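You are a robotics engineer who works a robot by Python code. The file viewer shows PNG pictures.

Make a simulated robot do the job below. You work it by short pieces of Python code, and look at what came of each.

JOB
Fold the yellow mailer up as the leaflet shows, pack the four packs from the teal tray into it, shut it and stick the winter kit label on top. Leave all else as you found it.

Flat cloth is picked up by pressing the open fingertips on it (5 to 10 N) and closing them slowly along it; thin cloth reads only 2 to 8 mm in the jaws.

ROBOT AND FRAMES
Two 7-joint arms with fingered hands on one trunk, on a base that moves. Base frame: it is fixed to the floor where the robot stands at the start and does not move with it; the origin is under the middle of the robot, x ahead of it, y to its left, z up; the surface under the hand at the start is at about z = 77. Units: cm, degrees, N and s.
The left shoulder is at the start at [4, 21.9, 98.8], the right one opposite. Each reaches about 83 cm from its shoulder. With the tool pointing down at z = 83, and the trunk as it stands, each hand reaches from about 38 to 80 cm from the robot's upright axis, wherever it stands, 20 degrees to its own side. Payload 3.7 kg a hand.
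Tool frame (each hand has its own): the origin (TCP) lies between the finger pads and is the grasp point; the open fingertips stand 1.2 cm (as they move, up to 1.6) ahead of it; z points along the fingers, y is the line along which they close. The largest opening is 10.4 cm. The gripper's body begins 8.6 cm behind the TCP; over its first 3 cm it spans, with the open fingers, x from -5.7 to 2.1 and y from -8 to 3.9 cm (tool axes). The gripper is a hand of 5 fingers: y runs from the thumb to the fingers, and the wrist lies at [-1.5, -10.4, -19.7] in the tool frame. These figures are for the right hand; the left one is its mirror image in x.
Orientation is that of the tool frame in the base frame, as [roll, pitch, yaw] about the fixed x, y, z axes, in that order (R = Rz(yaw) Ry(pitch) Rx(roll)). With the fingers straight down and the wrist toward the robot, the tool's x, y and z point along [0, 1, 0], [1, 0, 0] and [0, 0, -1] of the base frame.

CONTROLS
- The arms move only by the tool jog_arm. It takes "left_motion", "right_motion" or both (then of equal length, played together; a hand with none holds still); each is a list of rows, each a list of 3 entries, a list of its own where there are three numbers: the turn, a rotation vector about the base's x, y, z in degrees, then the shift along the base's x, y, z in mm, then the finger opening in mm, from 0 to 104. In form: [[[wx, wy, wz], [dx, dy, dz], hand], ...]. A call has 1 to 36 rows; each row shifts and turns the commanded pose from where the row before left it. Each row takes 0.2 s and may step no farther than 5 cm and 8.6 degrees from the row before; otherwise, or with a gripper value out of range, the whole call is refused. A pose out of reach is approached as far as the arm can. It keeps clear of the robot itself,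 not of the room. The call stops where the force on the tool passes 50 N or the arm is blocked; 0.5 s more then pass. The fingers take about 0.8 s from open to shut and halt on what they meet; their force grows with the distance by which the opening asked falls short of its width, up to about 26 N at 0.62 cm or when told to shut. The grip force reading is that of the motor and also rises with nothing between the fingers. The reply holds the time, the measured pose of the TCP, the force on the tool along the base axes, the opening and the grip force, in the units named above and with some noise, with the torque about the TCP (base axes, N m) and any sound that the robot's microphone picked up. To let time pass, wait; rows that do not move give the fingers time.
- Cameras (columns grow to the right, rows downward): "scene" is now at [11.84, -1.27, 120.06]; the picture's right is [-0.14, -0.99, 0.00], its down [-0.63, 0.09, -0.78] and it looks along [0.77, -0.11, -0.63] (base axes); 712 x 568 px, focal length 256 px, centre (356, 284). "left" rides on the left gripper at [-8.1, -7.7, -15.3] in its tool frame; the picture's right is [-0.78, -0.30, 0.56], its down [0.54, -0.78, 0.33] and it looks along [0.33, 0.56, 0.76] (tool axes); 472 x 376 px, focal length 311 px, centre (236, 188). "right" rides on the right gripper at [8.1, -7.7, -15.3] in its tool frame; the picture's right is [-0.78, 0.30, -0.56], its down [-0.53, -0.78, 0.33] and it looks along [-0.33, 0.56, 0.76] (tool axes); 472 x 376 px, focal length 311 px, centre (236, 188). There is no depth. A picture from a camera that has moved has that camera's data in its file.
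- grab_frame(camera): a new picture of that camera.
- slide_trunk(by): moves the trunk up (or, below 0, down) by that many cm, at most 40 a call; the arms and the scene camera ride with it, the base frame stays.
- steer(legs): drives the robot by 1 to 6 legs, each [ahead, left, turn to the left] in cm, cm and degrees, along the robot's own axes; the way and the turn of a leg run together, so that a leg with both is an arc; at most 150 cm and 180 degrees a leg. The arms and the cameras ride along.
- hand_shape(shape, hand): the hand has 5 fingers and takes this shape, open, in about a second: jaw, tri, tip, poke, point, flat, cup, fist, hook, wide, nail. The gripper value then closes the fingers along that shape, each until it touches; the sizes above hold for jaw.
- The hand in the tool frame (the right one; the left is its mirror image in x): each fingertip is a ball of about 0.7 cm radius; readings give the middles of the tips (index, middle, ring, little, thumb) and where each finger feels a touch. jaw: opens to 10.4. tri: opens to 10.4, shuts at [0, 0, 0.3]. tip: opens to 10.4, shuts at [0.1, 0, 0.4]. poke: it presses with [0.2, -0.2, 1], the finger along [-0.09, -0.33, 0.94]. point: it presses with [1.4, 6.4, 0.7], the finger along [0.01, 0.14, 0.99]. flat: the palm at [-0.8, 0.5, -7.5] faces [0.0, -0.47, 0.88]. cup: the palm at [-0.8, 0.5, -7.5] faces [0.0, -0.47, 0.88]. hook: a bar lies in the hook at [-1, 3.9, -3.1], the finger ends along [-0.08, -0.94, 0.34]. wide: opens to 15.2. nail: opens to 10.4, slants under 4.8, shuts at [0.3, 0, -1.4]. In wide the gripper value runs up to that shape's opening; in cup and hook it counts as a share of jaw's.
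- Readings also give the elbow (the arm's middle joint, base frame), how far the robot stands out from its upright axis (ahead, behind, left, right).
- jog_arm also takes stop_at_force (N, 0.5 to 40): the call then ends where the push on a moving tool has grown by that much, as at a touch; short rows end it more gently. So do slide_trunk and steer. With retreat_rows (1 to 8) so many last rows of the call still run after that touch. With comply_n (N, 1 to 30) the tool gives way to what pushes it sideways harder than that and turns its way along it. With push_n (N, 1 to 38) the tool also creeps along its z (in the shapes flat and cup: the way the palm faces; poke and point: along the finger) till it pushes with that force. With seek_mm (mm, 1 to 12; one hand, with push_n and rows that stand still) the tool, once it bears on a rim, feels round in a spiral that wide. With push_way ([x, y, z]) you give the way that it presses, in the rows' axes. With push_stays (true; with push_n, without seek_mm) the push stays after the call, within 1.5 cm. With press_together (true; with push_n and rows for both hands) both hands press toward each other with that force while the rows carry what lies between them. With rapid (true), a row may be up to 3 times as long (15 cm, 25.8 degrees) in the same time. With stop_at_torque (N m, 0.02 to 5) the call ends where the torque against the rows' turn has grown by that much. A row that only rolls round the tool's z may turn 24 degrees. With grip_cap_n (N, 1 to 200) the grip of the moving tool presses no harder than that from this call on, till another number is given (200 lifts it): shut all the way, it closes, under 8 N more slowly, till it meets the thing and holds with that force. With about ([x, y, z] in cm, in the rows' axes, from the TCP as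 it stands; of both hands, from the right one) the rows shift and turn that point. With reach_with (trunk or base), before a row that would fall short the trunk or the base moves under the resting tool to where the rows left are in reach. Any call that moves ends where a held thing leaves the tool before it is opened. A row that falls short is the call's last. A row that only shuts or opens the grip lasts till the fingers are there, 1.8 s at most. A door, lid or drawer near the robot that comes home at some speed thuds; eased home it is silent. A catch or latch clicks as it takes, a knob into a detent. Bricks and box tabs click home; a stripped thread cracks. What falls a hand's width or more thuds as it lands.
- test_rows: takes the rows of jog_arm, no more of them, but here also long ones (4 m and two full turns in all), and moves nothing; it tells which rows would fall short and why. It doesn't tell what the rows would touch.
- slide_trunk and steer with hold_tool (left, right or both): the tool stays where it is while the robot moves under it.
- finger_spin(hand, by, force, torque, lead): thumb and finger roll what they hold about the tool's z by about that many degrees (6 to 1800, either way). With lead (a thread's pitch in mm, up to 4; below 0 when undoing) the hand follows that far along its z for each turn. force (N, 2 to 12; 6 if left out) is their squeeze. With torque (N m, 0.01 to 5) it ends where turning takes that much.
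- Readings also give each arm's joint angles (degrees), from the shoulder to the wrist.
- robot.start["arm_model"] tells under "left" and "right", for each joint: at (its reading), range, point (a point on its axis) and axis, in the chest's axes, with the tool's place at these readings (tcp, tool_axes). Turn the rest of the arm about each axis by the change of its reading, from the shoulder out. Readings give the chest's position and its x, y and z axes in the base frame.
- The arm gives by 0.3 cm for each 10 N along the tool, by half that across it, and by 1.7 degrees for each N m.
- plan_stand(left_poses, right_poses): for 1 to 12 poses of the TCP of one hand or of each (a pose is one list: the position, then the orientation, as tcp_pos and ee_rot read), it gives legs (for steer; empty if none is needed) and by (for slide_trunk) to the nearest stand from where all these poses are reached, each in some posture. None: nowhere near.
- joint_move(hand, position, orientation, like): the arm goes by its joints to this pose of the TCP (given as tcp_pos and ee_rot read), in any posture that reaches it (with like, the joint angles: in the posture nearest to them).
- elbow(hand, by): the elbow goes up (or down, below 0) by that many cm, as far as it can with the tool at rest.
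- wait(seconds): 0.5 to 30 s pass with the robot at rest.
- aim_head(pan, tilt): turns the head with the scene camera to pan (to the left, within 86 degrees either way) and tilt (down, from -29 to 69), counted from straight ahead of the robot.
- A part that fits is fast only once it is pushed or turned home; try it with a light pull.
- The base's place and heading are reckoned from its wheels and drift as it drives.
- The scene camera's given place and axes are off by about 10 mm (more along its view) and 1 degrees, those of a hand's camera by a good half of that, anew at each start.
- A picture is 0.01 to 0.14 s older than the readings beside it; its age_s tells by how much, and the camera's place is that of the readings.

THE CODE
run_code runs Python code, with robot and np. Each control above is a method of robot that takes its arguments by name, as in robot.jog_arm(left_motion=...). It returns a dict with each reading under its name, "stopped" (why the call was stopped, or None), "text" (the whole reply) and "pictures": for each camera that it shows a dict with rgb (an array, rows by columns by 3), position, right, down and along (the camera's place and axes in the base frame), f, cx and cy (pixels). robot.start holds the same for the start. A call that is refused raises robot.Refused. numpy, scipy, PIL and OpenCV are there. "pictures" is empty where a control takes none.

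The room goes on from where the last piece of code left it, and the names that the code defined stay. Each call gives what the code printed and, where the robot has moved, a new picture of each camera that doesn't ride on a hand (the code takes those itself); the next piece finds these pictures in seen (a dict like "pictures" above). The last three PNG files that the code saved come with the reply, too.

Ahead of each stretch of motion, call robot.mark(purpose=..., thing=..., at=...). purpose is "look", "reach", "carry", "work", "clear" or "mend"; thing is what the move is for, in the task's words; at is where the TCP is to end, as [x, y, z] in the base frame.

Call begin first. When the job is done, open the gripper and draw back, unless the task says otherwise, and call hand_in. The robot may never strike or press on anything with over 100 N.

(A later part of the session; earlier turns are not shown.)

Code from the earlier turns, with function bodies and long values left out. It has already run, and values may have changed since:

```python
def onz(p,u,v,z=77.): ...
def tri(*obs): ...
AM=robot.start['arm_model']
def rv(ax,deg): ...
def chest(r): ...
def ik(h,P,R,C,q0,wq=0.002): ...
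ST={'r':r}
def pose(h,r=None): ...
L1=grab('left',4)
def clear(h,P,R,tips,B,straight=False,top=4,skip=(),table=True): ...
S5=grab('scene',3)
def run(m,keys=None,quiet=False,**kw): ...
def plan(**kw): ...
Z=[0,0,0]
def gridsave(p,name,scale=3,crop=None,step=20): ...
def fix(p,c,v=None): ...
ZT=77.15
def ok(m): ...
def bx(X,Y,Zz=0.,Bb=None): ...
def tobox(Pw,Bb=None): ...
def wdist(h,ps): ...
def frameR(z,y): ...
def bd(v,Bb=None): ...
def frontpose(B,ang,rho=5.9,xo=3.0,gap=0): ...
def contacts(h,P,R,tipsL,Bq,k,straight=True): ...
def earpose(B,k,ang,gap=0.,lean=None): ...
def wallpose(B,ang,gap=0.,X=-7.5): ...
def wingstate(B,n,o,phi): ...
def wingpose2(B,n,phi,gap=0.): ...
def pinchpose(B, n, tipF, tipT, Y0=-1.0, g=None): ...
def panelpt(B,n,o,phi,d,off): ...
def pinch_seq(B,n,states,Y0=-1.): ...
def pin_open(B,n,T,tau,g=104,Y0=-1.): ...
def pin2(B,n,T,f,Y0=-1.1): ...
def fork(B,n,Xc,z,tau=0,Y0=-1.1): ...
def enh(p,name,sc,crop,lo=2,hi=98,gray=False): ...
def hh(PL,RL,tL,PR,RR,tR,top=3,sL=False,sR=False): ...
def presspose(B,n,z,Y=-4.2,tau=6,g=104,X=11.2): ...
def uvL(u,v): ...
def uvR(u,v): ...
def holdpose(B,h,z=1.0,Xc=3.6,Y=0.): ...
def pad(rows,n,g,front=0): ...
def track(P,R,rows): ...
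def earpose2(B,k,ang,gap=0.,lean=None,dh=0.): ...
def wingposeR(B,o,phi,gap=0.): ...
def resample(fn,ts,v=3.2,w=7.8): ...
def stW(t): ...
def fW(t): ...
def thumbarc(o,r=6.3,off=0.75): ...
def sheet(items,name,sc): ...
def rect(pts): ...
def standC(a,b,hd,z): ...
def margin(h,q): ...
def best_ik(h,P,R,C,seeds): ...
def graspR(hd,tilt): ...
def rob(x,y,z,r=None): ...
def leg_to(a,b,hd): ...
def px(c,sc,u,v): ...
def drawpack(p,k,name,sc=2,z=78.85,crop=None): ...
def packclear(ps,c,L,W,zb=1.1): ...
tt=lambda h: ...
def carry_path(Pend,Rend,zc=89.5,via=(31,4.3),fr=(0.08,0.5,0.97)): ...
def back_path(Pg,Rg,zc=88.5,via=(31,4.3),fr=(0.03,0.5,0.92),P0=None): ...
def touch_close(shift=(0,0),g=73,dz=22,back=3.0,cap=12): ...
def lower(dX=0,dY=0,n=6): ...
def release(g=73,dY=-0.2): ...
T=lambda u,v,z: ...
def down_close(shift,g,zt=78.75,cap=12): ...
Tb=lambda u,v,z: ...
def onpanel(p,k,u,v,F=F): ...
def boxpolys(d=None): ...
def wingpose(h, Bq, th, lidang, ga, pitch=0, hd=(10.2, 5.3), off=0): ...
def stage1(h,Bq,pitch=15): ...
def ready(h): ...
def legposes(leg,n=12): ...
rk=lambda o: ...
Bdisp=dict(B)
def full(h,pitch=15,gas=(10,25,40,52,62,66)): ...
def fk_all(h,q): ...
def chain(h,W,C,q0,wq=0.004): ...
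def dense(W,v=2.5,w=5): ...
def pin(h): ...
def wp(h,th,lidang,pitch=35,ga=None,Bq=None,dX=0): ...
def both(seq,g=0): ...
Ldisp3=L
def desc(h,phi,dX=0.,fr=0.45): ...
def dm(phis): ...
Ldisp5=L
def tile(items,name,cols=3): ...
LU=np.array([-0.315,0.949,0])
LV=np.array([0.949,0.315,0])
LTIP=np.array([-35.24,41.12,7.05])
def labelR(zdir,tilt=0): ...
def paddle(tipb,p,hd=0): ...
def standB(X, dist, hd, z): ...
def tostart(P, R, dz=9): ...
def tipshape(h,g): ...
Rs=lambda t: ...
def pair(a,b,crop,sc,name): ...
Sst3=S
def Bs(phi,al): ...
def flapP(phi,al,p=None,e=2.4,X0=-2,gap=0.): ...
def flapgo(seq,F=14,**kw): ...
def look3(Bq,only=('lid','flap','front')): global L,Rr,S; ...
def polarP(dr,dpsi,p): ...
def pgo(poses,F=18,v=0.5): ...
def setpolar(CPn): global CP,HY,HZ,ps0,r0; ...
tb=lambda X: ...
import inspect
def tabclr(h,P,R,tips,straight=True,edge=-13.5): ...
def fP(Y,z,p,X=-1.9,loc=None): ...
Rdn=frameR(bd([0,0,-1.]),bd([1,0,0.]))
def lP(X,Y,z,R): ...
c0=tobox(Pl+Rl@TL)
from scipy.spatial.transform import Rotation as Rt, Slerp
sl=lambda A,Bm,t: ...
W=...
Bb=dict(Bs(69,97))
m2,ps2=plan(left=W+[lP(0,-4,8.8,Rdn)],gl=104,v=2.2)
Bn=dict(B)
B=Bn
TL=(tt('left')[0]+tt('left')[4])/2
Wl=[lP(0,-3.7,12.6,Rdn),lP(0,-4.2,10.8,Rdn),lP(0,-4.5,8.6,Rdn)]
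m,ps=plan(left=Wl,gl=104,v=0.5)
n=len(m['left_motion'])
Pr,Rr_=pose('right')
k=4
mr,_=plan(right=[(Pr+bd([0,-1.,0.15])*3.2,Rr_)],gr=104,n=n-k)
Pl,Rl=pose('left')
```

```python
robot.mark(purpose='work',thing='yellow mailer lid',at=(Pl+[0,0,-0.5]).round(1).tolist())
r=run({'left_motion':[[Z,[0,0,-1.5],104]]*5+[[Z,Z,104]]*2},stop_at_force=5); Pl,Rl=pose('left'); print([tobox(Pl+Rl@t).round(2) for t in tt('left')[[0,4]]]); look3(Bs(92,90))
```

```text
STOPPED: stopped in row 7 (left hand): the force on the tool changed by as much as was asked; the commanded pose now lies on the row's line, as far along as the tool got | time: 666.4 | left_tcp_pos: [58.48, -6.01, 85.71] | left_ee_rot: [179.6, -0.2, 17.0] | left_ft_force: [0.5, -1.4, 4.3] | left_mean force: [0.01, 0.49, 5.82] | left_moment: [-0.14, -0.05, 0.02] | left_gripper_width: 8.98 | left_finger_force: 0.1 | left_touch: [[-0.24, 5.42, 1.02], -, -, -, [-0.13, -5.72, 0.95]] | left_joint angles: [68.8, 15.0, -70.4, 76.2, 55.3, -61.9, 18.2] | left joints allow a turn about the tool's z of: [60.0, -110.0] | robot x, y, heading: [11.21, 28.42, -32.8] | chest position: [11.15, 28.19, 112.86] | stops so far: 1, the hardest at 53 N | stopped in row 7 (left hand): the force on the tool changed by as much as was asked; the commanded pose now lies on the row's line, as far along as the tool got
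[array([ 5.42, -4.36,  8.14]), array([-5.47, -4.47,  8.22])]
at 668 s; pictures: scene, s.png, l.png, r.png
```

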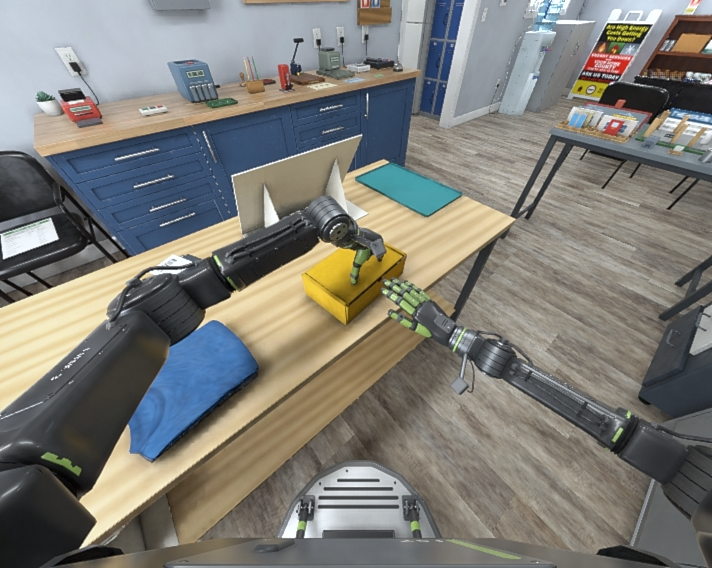

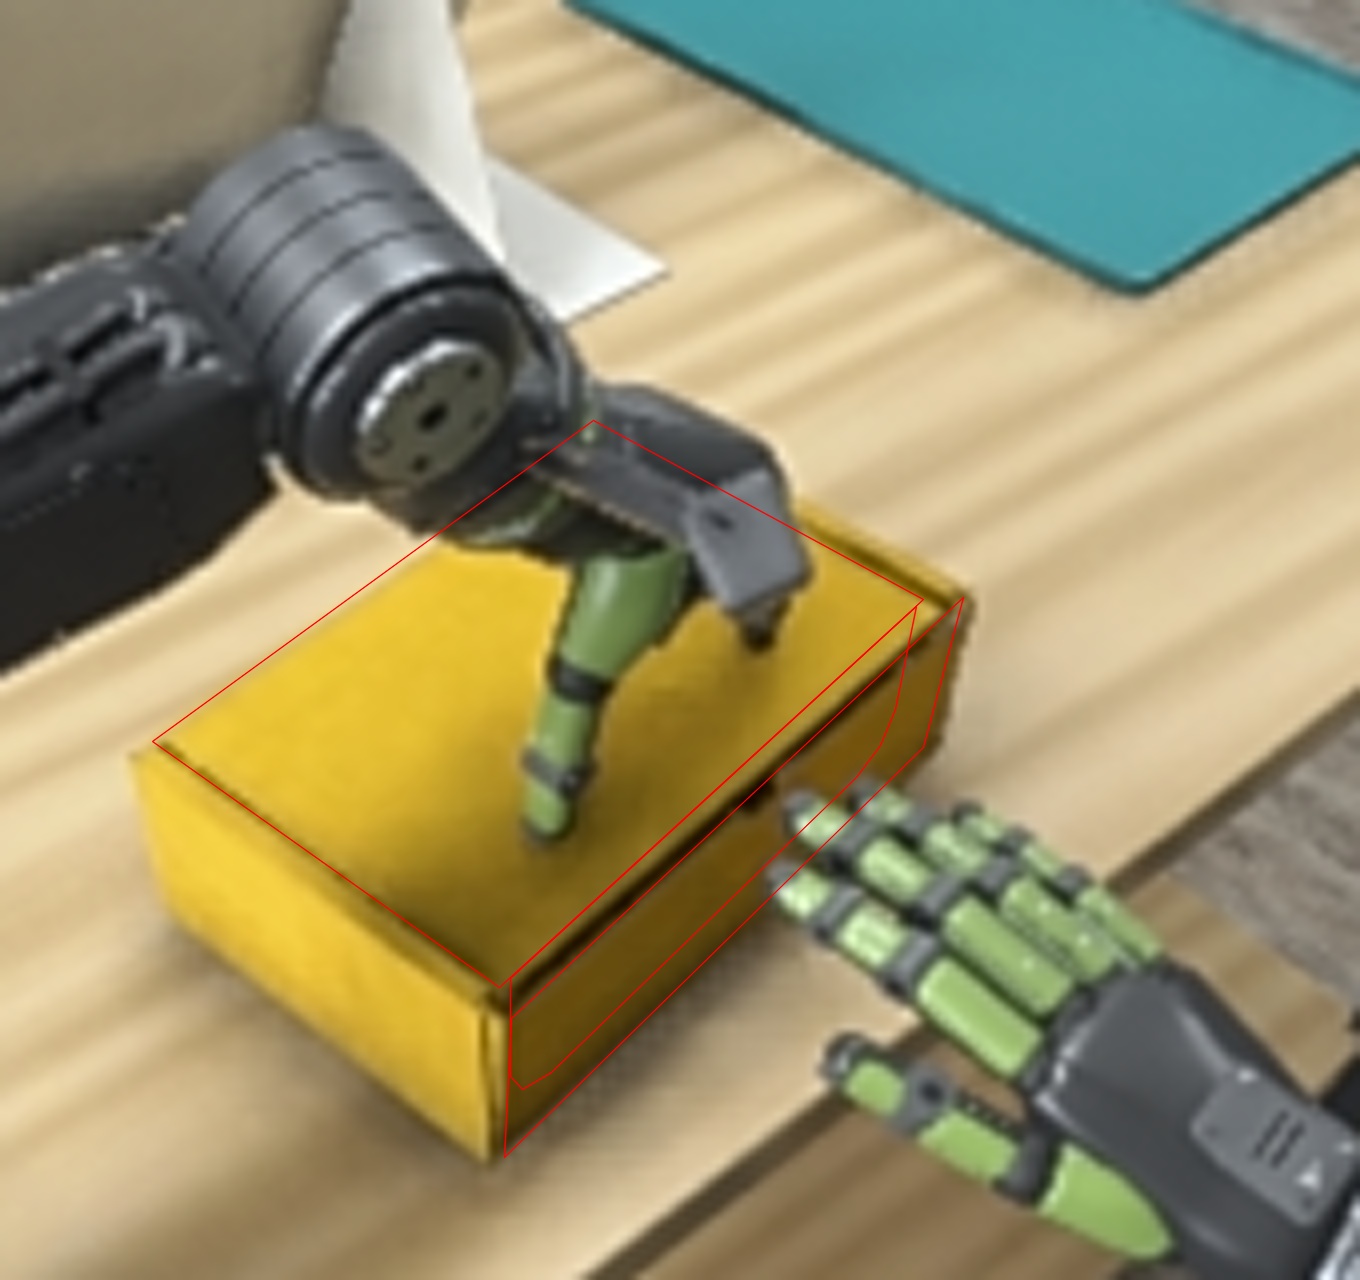

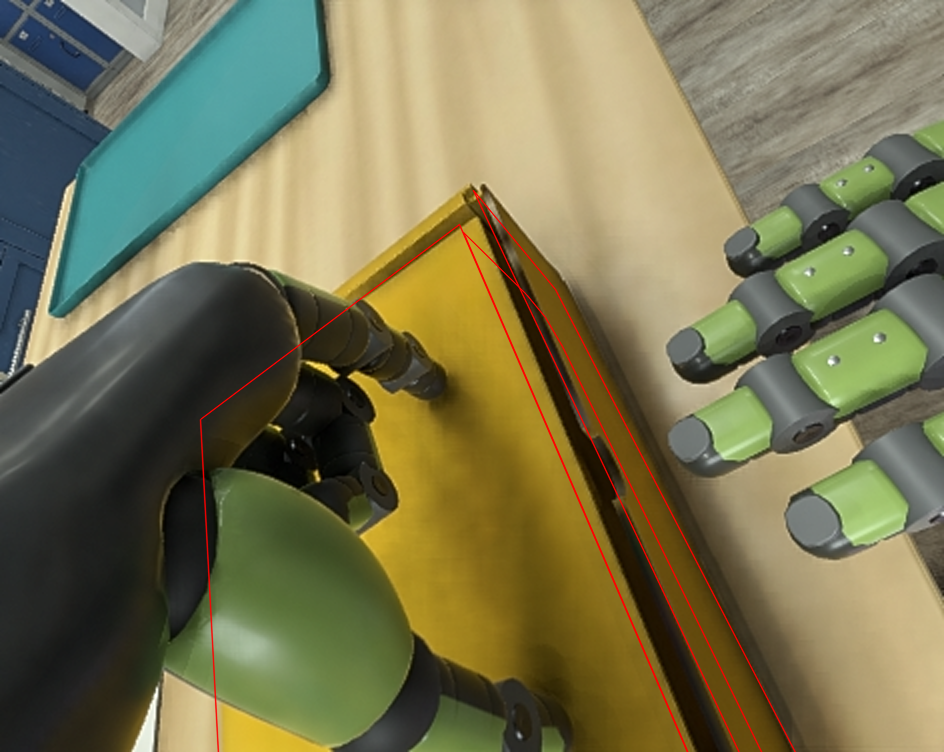

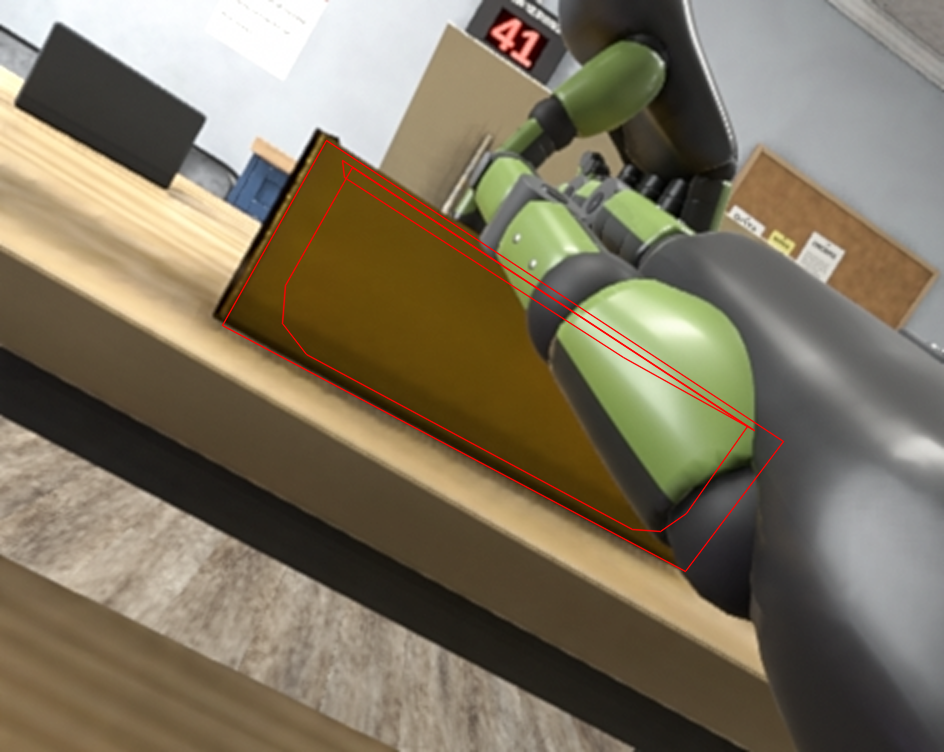

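```python
pics={k:v for k,v in globals().items() if isinstance(v,dict) and 'rgb' in v and 'position' in v}
for k,v in pics.items(): print(k,np.round(v['position'],1),np.round(v['along'],2),np.shape(v['rgb']))
print(Bdisp,LTIP,LU,LV)
gridsave(Sst3,'a.png',2)
```

```text
S0 [ 17.  -14.  132.7] [ 0.67 -0.03 -0.74] (568, 712, 3)
L0 [39.6  3.8 92.2] [ 0.29 -0.64 -0.71] (376, 472, 3)
v [40.6 -3.4 99.4] [ 0.76  0.48 -0.44] (376, 472, 3)
S1 [ 28.3 -47.1 123.8] [ 0.43  0.51 -0.74] (568, 712, 3)
S2 [  6.4  -9.  120.8] [ 0.35 -0.74 -0.57] (568, 712, 3)
S3 [  37.2 -114.2  119.6] [ 0.7   0.26 -0.67] (568, 712, 3)
S4 [110.5 -98.  120.8] [ 0.19  0.8  -0.58] (568, 712, 3)
L1 [125.  -25.9 109.2] [-0.93  0.2  -0.32] (376, 472, 3)
Rr [29.  -4.  82.6] [ 1.   -0.01 -0.09] (376, 472, 3)
S5 [110.7 -98.2 121.3] [ 0.19  0.8  -0.57] (568, 712, 3)
S6 [ 19.   -1.2 119.1] [ 0.66 -0.05 -0.75] (568, 712, 3)
S7 [ 14.1  -1.6 132.2] [ 0.66 -0.05 -0.75] (568, 712, 3)
L2 [40.8 -3.4 99.1] [ 0.77  0.46 -0.44] (376, 472, 3)
R2 [ 44.5 -18.5  98.5] [ 0.89 -0.13 -0.43] (376, 472, 3)
L3 [49.5 13.9 86.4] [ 0.39 -0.69 -0.62] (376, 472, 3)
S8 [ 13.7  -1.6 132.2] [ 0.67 -0.05 -0.74] (568, 712, 3)
S8c [ 13.9  -1.6 131.5] [ 0.67 -0.05 -0.74] (568, 712, 3)
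L4 [49.4 13.2 85.8] [ 0.39 -0.69 -0.61] (376, 472, 3)
S9 [ 13.8  -1.6 131.6] [ 0.67 -0.05 -0.74] (568, 712, 3)
S10 [ 16.7 -13.8 132.8] [ 0.67 -0.04 -0.74] (568, 712, 3)
L5 [ 33.7  24.5 105.2] [ 0.46 -0.54 -0.71] (376, 472, 3)
R5 [ 46.4 -25.7  92. ] [ 0.21  0.64 -0.74] (376, 472, 3)
S [ 20.5  22.1 132.1] [ 0.56 -0.36 -0.74] (568, 712, 3)
L [ 48.7  -1.6 100.4] [ 0.48 -0.44 -0.76] (376, 472, 3)
R0c [ 48.2 -28.7  97.7] [ 0.15  0.73 -0.66] (376, 472, 3)
Sn [ 17.1 -14.1 132.7] [ 0.67 -0.03 -0.74] (568, 712, 3)
Sbefore [ 16.8 -14.  133.1] [ 0.67 -0.03 -0.74] (568, 712, 3)
Rbefore [ 37.9 -54.7 115.2] [ 0.65 -0.03 -0.76] (376, 472, 3)
Rst [51.1 -2.2 93.7] [ 0.62 -0.23 -0.75] (376, 472, 3)
Ldisp [ 35.6  29.6 108.5] [ 0.75 -0.41 -0.52] (376, 472, 3)
Sdisp [ 21.1 -15.1 125.5] [ 0.77  0.16 -0.61] (568, 712, 3)
Ldisp2 [ 53.2  21.5 113. ] [ 0.67 -0.22 -0.71] (376, 472, 3)
Rdisp2 [ 65.6 -35.3 111.9] [ 0.53  0.47 -0.71] (376, 472, 3)
Sdisp2 [ 20.5 -15.2 140.4] [ 0.66  0.13 -0.74] (568, 712, 3)
Ldisp3 [ 50.6   3.  110.8] [ 0.61  0.35 -0.71] (376, 472, 3)
Sdisp3 [ 20.4 -15.2 140.3] [ 0.66  0.13 -0.74] (568, 712, 3)
Ldisp4 [ 44.8  -2.3 106. ] [ 0.69  0.45 -0.57] (376, 472, 3)
Ldisp5 [40.6 -3.4 99.4] [ 0.76  0.48 -0.44] (376, 472, 3)
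Sst3 [ 20.7  22.2 140.7] [ 0.56 -0.36 -0.74] (568, 712, 3)
{'x': 59.47, 'y': -6.72, 'z': 77.29, 'yaw': -78.21, 'tx': 0, 'ty': 0, 'back': 88.32, 'lid': 0, 'front': 86.83, 'efR': 90, 'ebL': 90, 'efL': 90, 'outL': 90, 'spL': 90, 'inL': 90, 'ebR': 90, 'outR': 90, 'spR': 90, 'inR': 90, 'wR': 0, 'wL': 0} [-35.24  41.12   7.05] [-0.32  0.95  0.  ] [0.95 0.32 0.  ]
at 668 s; pictures: a.png
```

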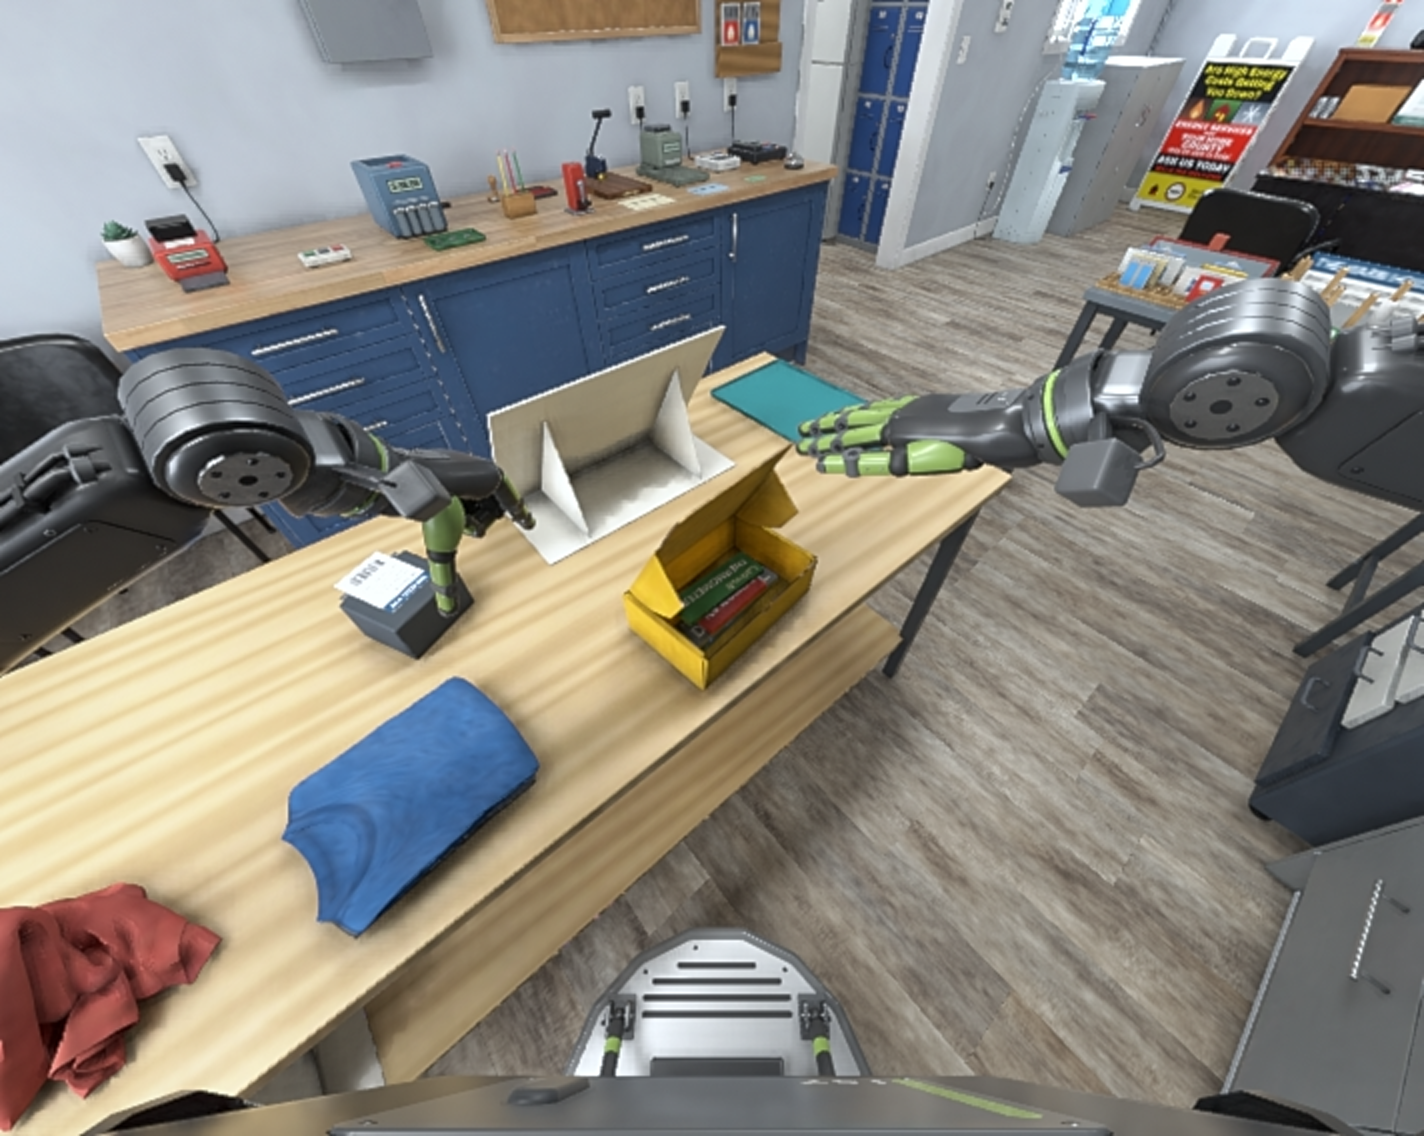

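```python
gridsave(Sst3,'a.png',14,(160,262,250,340)); gridsave(Ldisp3,'b.png',3); gridsave(Ldisp5,'c.png',3)
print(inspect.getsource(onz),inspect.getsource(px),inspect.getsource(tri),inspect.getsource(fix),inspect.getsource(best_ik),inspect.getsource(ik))
```

```text
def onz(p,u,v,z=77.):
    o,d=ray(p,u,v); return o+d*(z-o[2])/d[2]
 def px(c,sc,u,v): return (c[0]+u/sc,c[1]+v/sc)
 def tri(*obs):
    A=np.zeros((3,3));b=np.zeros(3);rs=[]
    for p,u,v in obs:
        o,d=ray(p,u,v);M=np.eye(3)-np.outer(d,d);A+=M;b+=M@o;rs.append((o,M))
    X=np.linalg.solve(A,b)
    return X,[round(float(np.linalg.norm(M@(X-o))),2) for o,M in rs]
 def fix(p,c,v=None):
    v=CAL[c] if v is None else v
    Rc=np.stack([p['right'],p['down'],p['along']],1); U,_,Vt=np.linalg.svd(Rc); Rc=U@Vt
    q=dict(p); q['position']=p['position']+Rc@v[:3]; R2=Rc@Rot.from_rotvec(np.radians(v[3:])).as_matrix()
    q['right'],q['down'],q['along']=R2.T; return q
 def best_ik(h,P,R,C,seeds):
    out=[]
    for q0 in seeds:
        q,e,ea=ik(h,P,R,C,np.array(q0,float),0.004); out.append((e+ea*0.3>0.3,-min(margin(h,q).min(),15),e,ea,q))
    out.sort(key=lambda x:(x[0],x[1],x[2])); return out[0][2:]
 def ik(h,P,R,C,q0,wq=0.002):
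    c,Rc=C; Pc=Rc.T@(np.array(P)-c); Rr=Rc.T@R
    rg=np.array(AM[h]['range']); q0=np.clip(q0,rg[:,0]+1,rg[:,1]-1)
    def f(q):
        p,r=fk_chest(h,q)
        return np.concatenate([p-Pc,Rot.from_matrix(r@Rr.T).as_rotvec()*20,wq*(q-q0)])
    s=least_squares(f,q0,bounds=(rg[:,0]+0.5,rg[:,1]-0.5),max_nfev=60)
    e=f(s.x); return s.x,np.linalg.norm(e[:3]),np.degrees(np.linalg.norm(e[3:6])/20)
at 668 s; pictures: a.png, b.png, c.png
```

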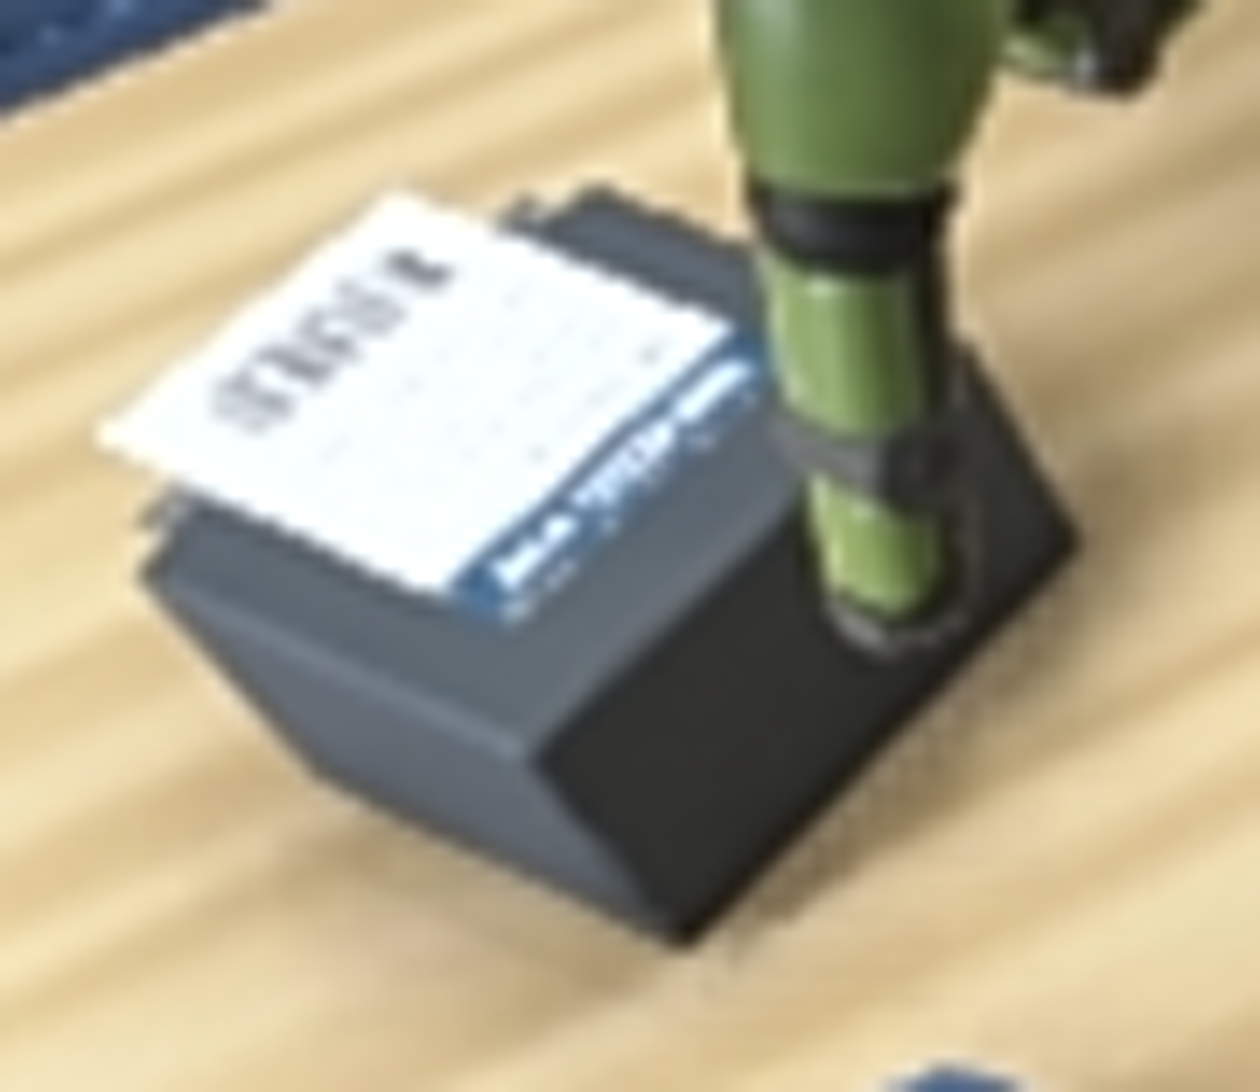

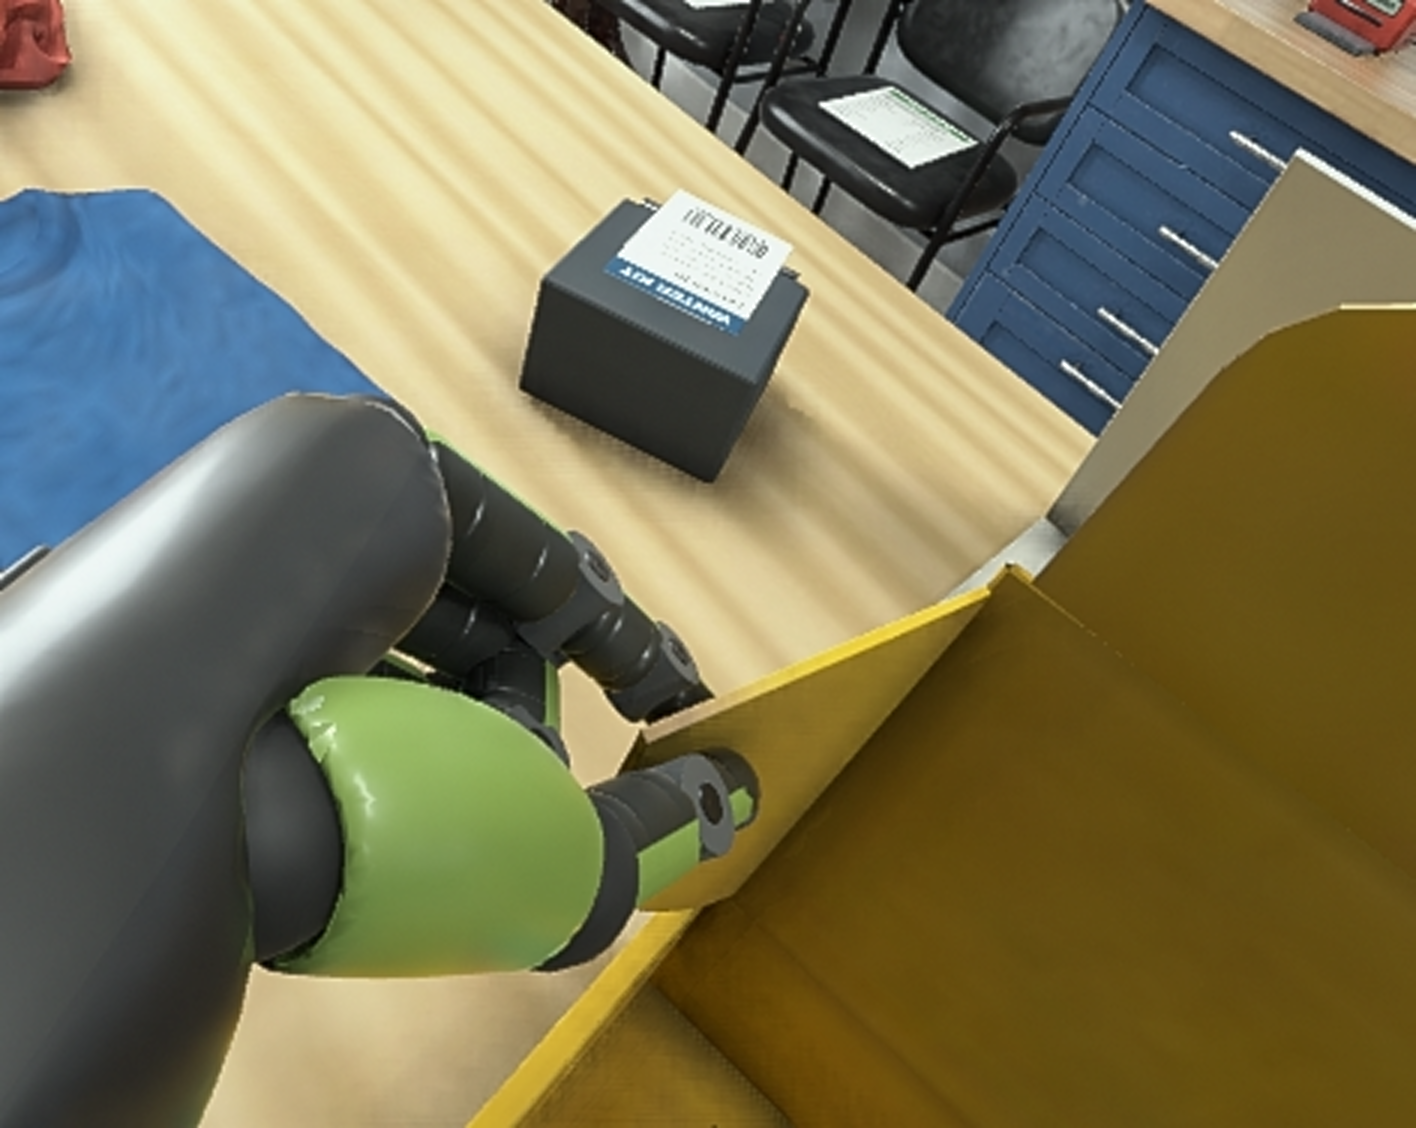

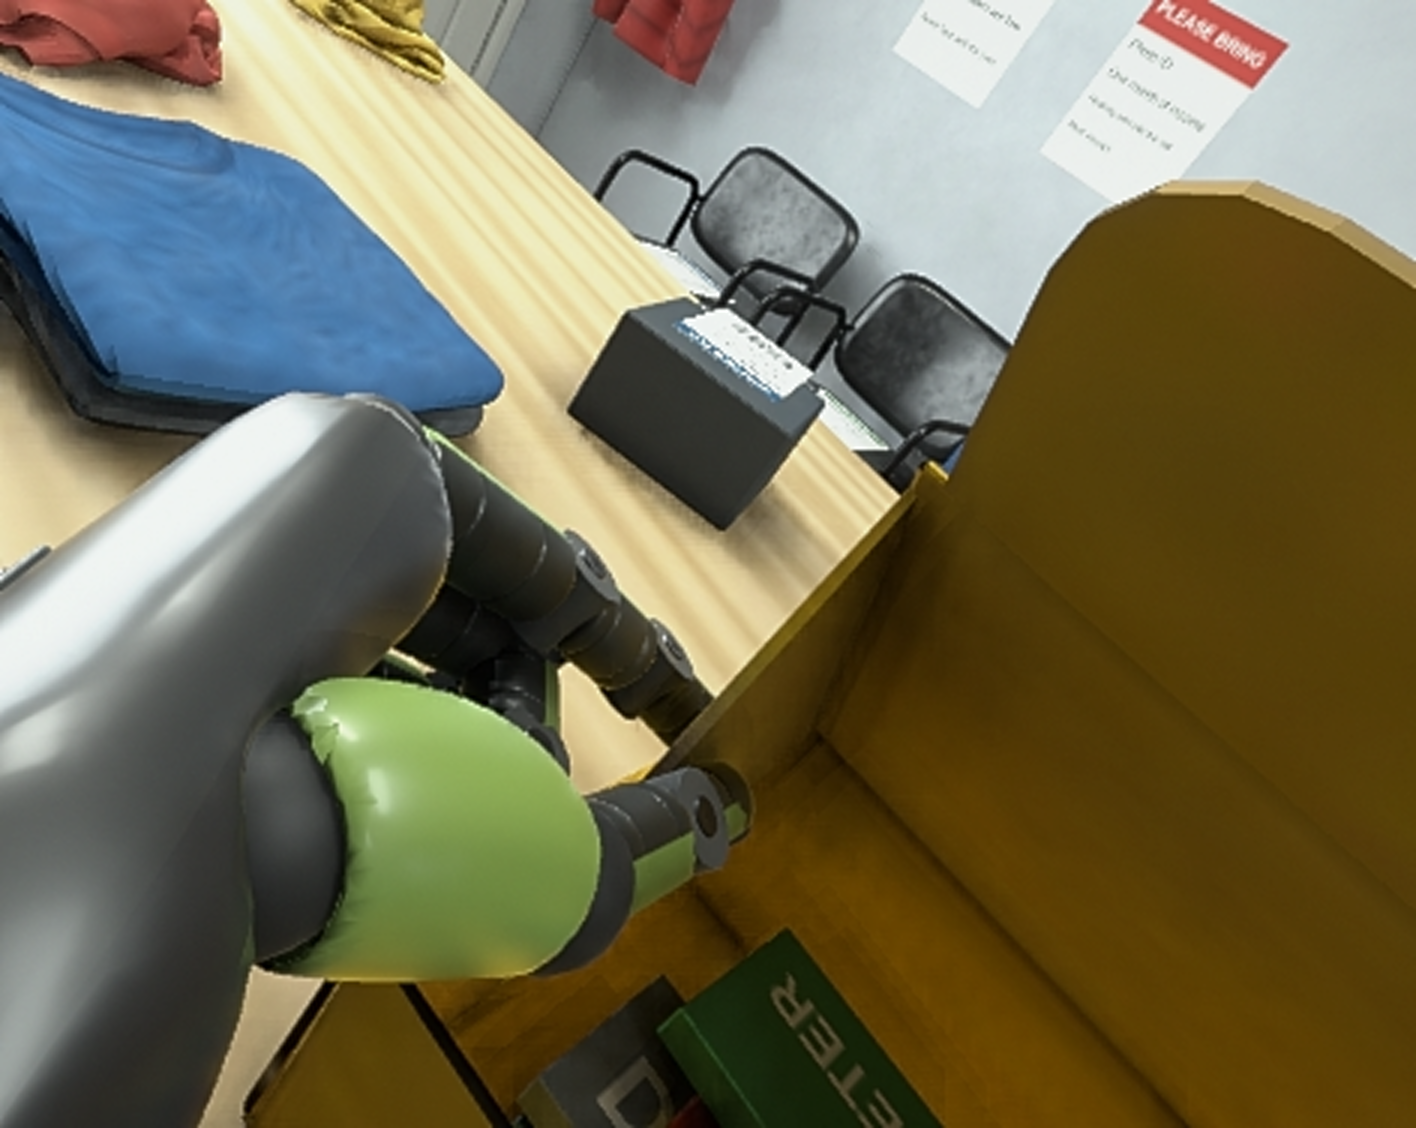

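```python
c=(160,262,250,340)
zt=B['z']+7.0
Q={k:onz(Sst3,*px(c,14,*v),z=zt) for k,v in dict(lfl=(95,435),lfr=(395,188),lnl=(505,628),bfl=(138,572),bnl=(530,765),bfr=(597,185),bnr=(965,340)).items()}
Q.update({k:onz(Sst3,*px(c,14,*v),z=ZT) for k,v in dict(gnl=(683,950),gnr=(1082,540),gfl=(320,778)).items()})
for k,v in Q.items(): print(k,v.round(2),tobox(v).round(2))
d=lambda a,b:np.linalg.norm(Q[a]-Q[b]).round(2)
print('label w',d('lfl','lfr'),'len',d('lfl','lnl'),'block',d('bfl','bfr'),d('bfl','bnl'),d('gnl','gnr'),d('gnl','gfl'))
Q3={k:onz(Ldisp3,v[0]/3,v[1]/3,z=77.29+7.05) for k,v in dict(lfl=(680,188),lfr=(794,245),lnl=(605,267),lnr=(737,335),bfl=(627,198),bnl=(543,281),bnr=(757,381),bfr=(809,288)).items()}
d=lambda a,b:np.linalg.norm(Q3[a]-Q3[b]).round(2)
print('label w',d('lfl','lfr'),d('lnl','lnr'),'len',d('lfl','lnl'),d('lfr','lnr'),'block',d('bfl','bfr'),d('bfl','bnl'))
gridsave(L1,'a.png',3); gridsave(S5,'b.png',2)
```

```text
lfl [90.66 42.2  84.22] [-36.78  40.25   7.  ]
lfr [94.88 35.74 84.22] [-29.38  42.45   7.  ]
lnl [80.68 36.07 84.22] [-33.76  28.93   7.  ]
bfl [86.21 41.95 84.22] [-37.81  35.91   7.  ]
bnl [76.93 36.31 84.22] [-35.05  25.41   7.  ]
bfr [92.53 32.   84.22] [-26.47  39.12   7.  ]
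bnr [83.41 26.45 84.22] [-23.75  28.8    7.  ]
gnl [77.33 36.35 77.15] [-34.98  25.8   -0.07]
gnr [83.64 26.38 77.15] [-23.62  29.    -0.07]
gfl [86.1  41.92 77.15] [-37.81  35.79  -0.07]
label w 7.72 len 11.71 block 11.78 10.86 11.8 10.39
label w 7.67 7.66 len 11.45 11.64 block 11.61 11.06
at 668 s; pictures: a.png, b.png
```

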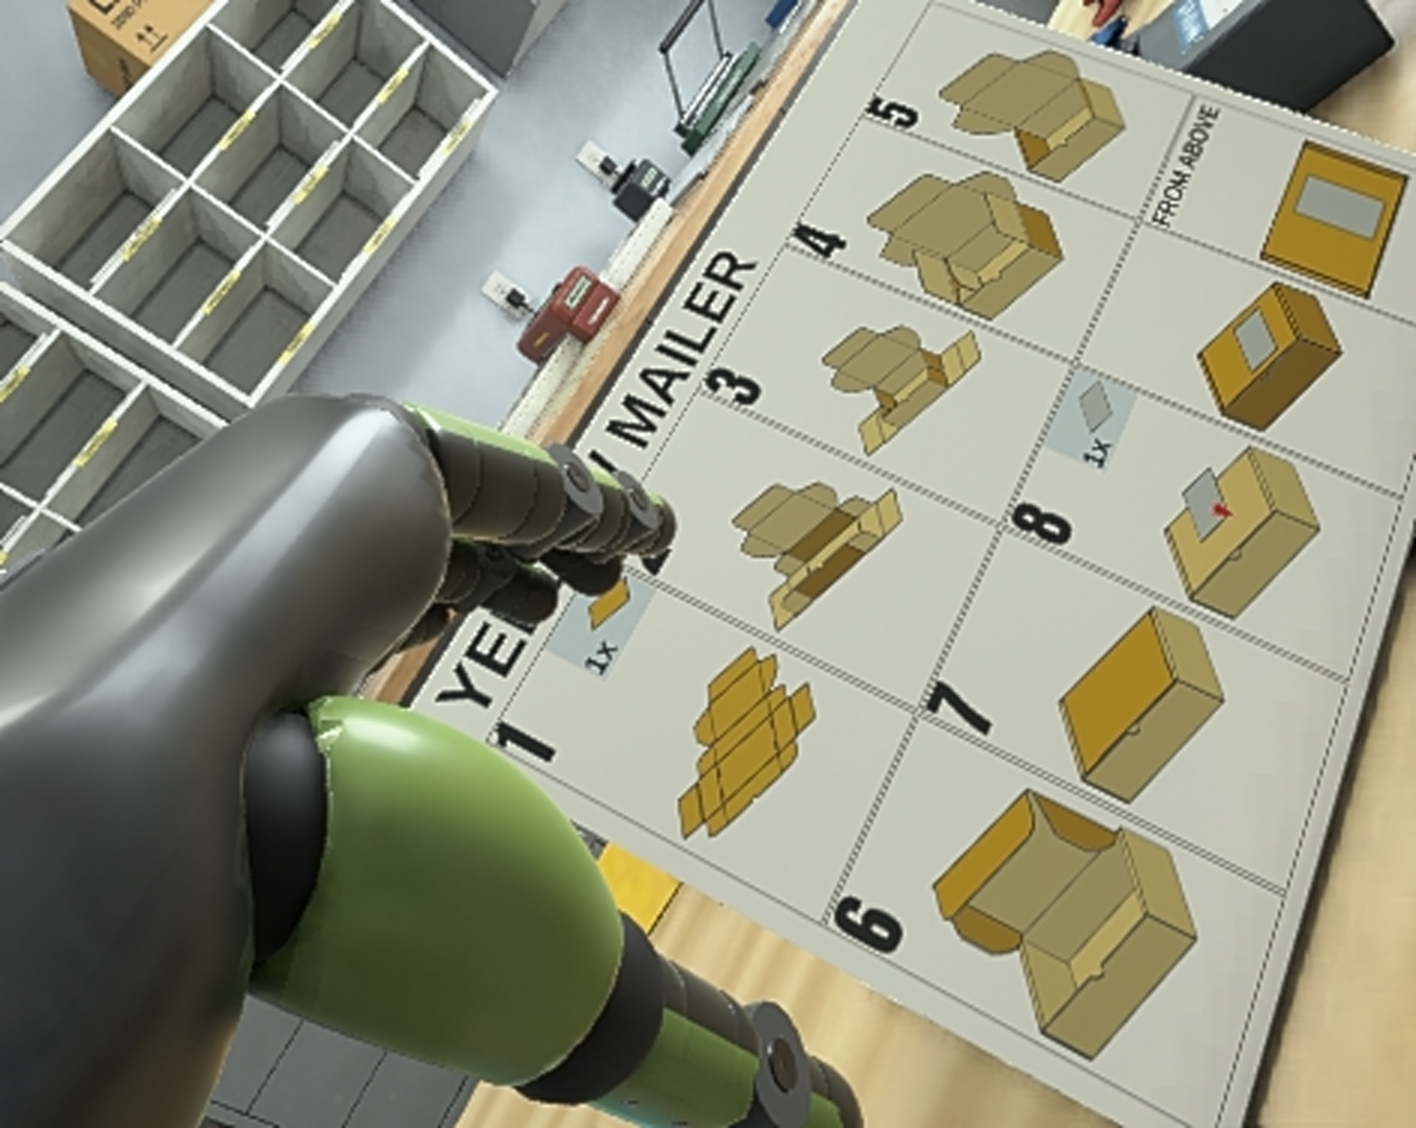

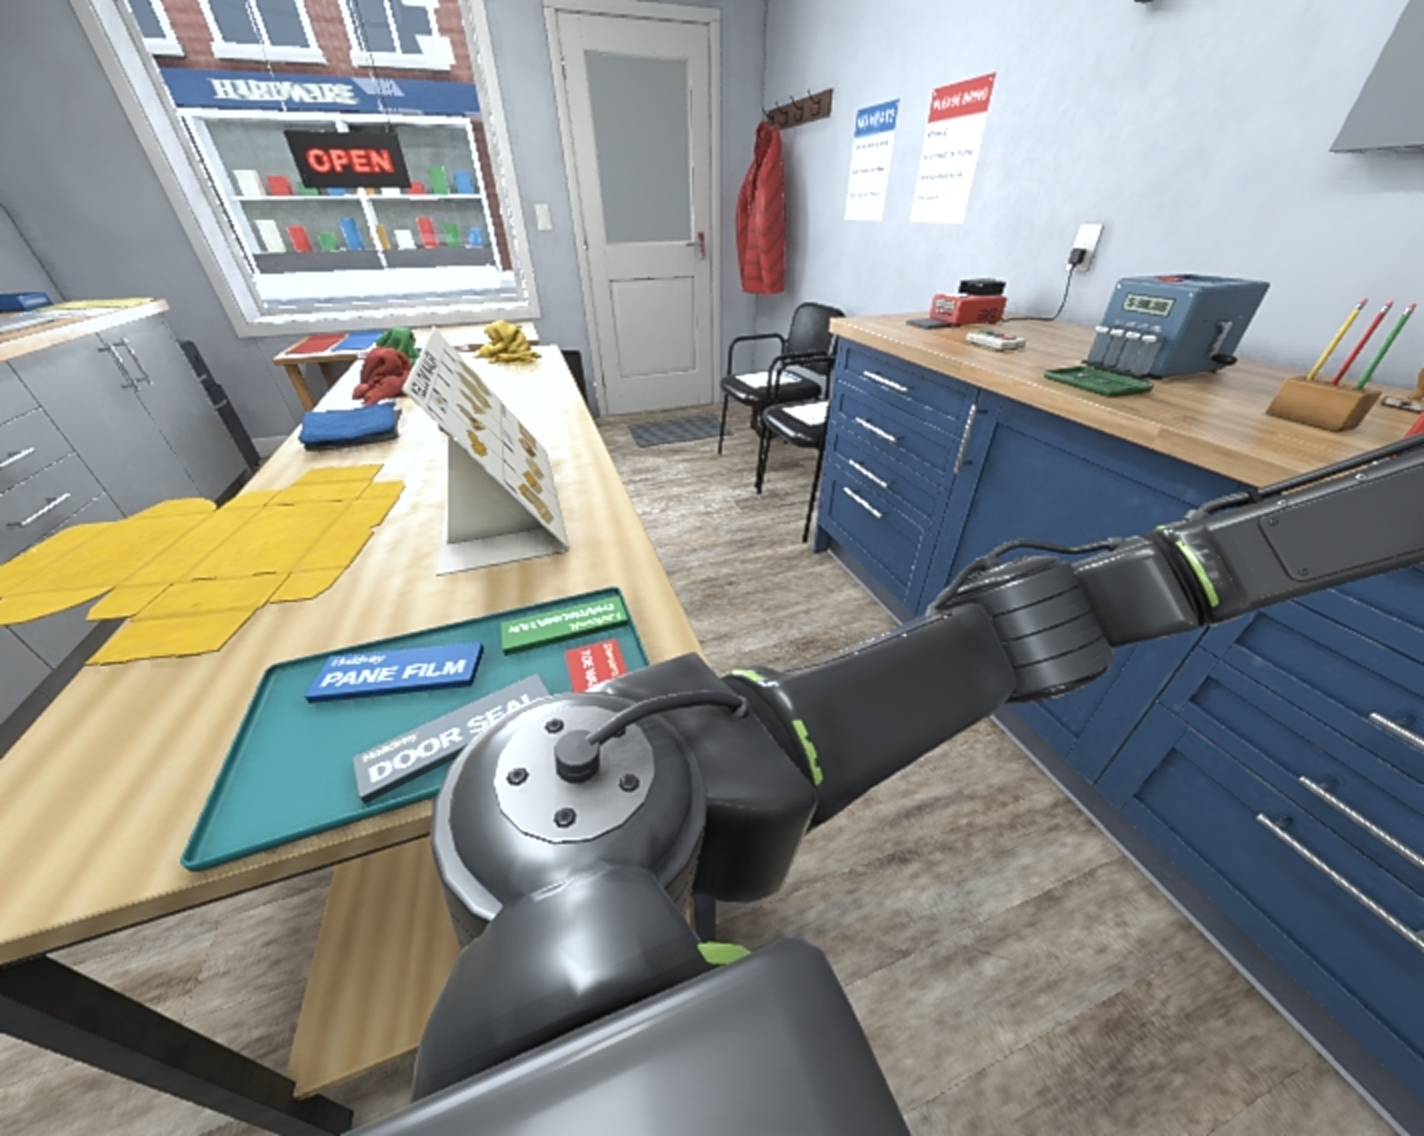

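```python
O=np.array([92.77,38.97,B['z']+7.03]); U=np.array([0.848,0.530,0]); V=np.array([U[1],-U[0],0]); EZ=np.array([0,0,1.])
dp=lambda u,v,z=0.:O+u*U+v*V+z*EZ
print(np.array(AM['left']['range']).tolist())
C=chest(ST['r']); q0=np.array(ST['r']['left_joint angles'])
def lR(zd,tilt): return frameR(np.array(zd,float),-EZ)@rv([1,0,0],-tilt)
zd=rv(EZ,-10)@V
Rpk=lR(zd,0); print(Rpk.round(2), (lR(zd,20)[:,2]).round(2))
Ppk=dp(-1.2,-2.45)
for s in ([43,63,-38,56,118,-58,111],[18,64,-17,58,-62,51,-72]):
    print('pick',[np.round(x,1) for x in ik('left',Ppk,Rpk,C,np.array(s,float),0.004)])
print(wdist('left',[(Ppk,Rpk)]))
zb=rv(EZ,-10)@bd([1,0,0.])
for tl in (0,15,27):
  for s in ([55,26,-57,87,-116,50,-8],[55,26,-57,87,64,-50,160]):
    print('place',tl,[np.round(x,1) for x in ik('left',bx(-0.4,4.6,10.7),rv(bd([0,1,0.]),tl)@lR(zb,0),C,np.array(s,float),0.004)])
```

```text
[[-66.0, 170.0], [-23.0, 147.0], [-147.0, 147.0], [2.0, 144.0], [-164.0, 164.0], [-115.0, 115.0], [-172.0, 172.0]]
[[-0.93  0.    0.37]
 [-0.37  0.   -0.93]
 [ 0.   -1.    0.  ]] [ 0.35 -0.87 -0.34]
pick [array([ 48.4,  54.4, -37.3,  30.6, 118.5, -64.8,  94.8]), np.float64(0.0), np.float64(0.0)]
pick [array([ 46.1,  52.3, -26. ,  30.8, -71.4,  67.3, -84. ]), np.float64(0.0), np.float64(0.0)]
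[60.]
place 0 [array([  51.2,   30.2,  -55.4,   82.9, -113. ,   44.5,  -14. ]), np.float64(0.0), np.float64(0.0)]
place 0 [array([ 50. ,  29.4, -53.2,  82.9,  66. , -45.8, 165.2]), np.float64(0.0), np.float64(0.0)]
place 15 [array([  60. ,   26.6,  -58.6,   78.2, -111.7,   61.9,   -8.7]), np.float64(0.0), np.float64(0.0)]
place 15 [array([ 59.2,  26.1, -57.1,  78.2,  67.4, -62.7, 170.8]), np.float64(0.0), np.float64(0.0)]
place 27 [array([  66.8,   21.3,  -60.9,   70. , -109.4,   74.6,   -7.9]), np.float64(0.0), np.float64(0.0)]
place 27 [array([ 65.4,  20.6, -58.2,  70. ,  68.7, -76. , 171.5]), np.float64(0.0), np.float64(0.0)]
at 668 s; pictures: none, as the robot has not moved
```

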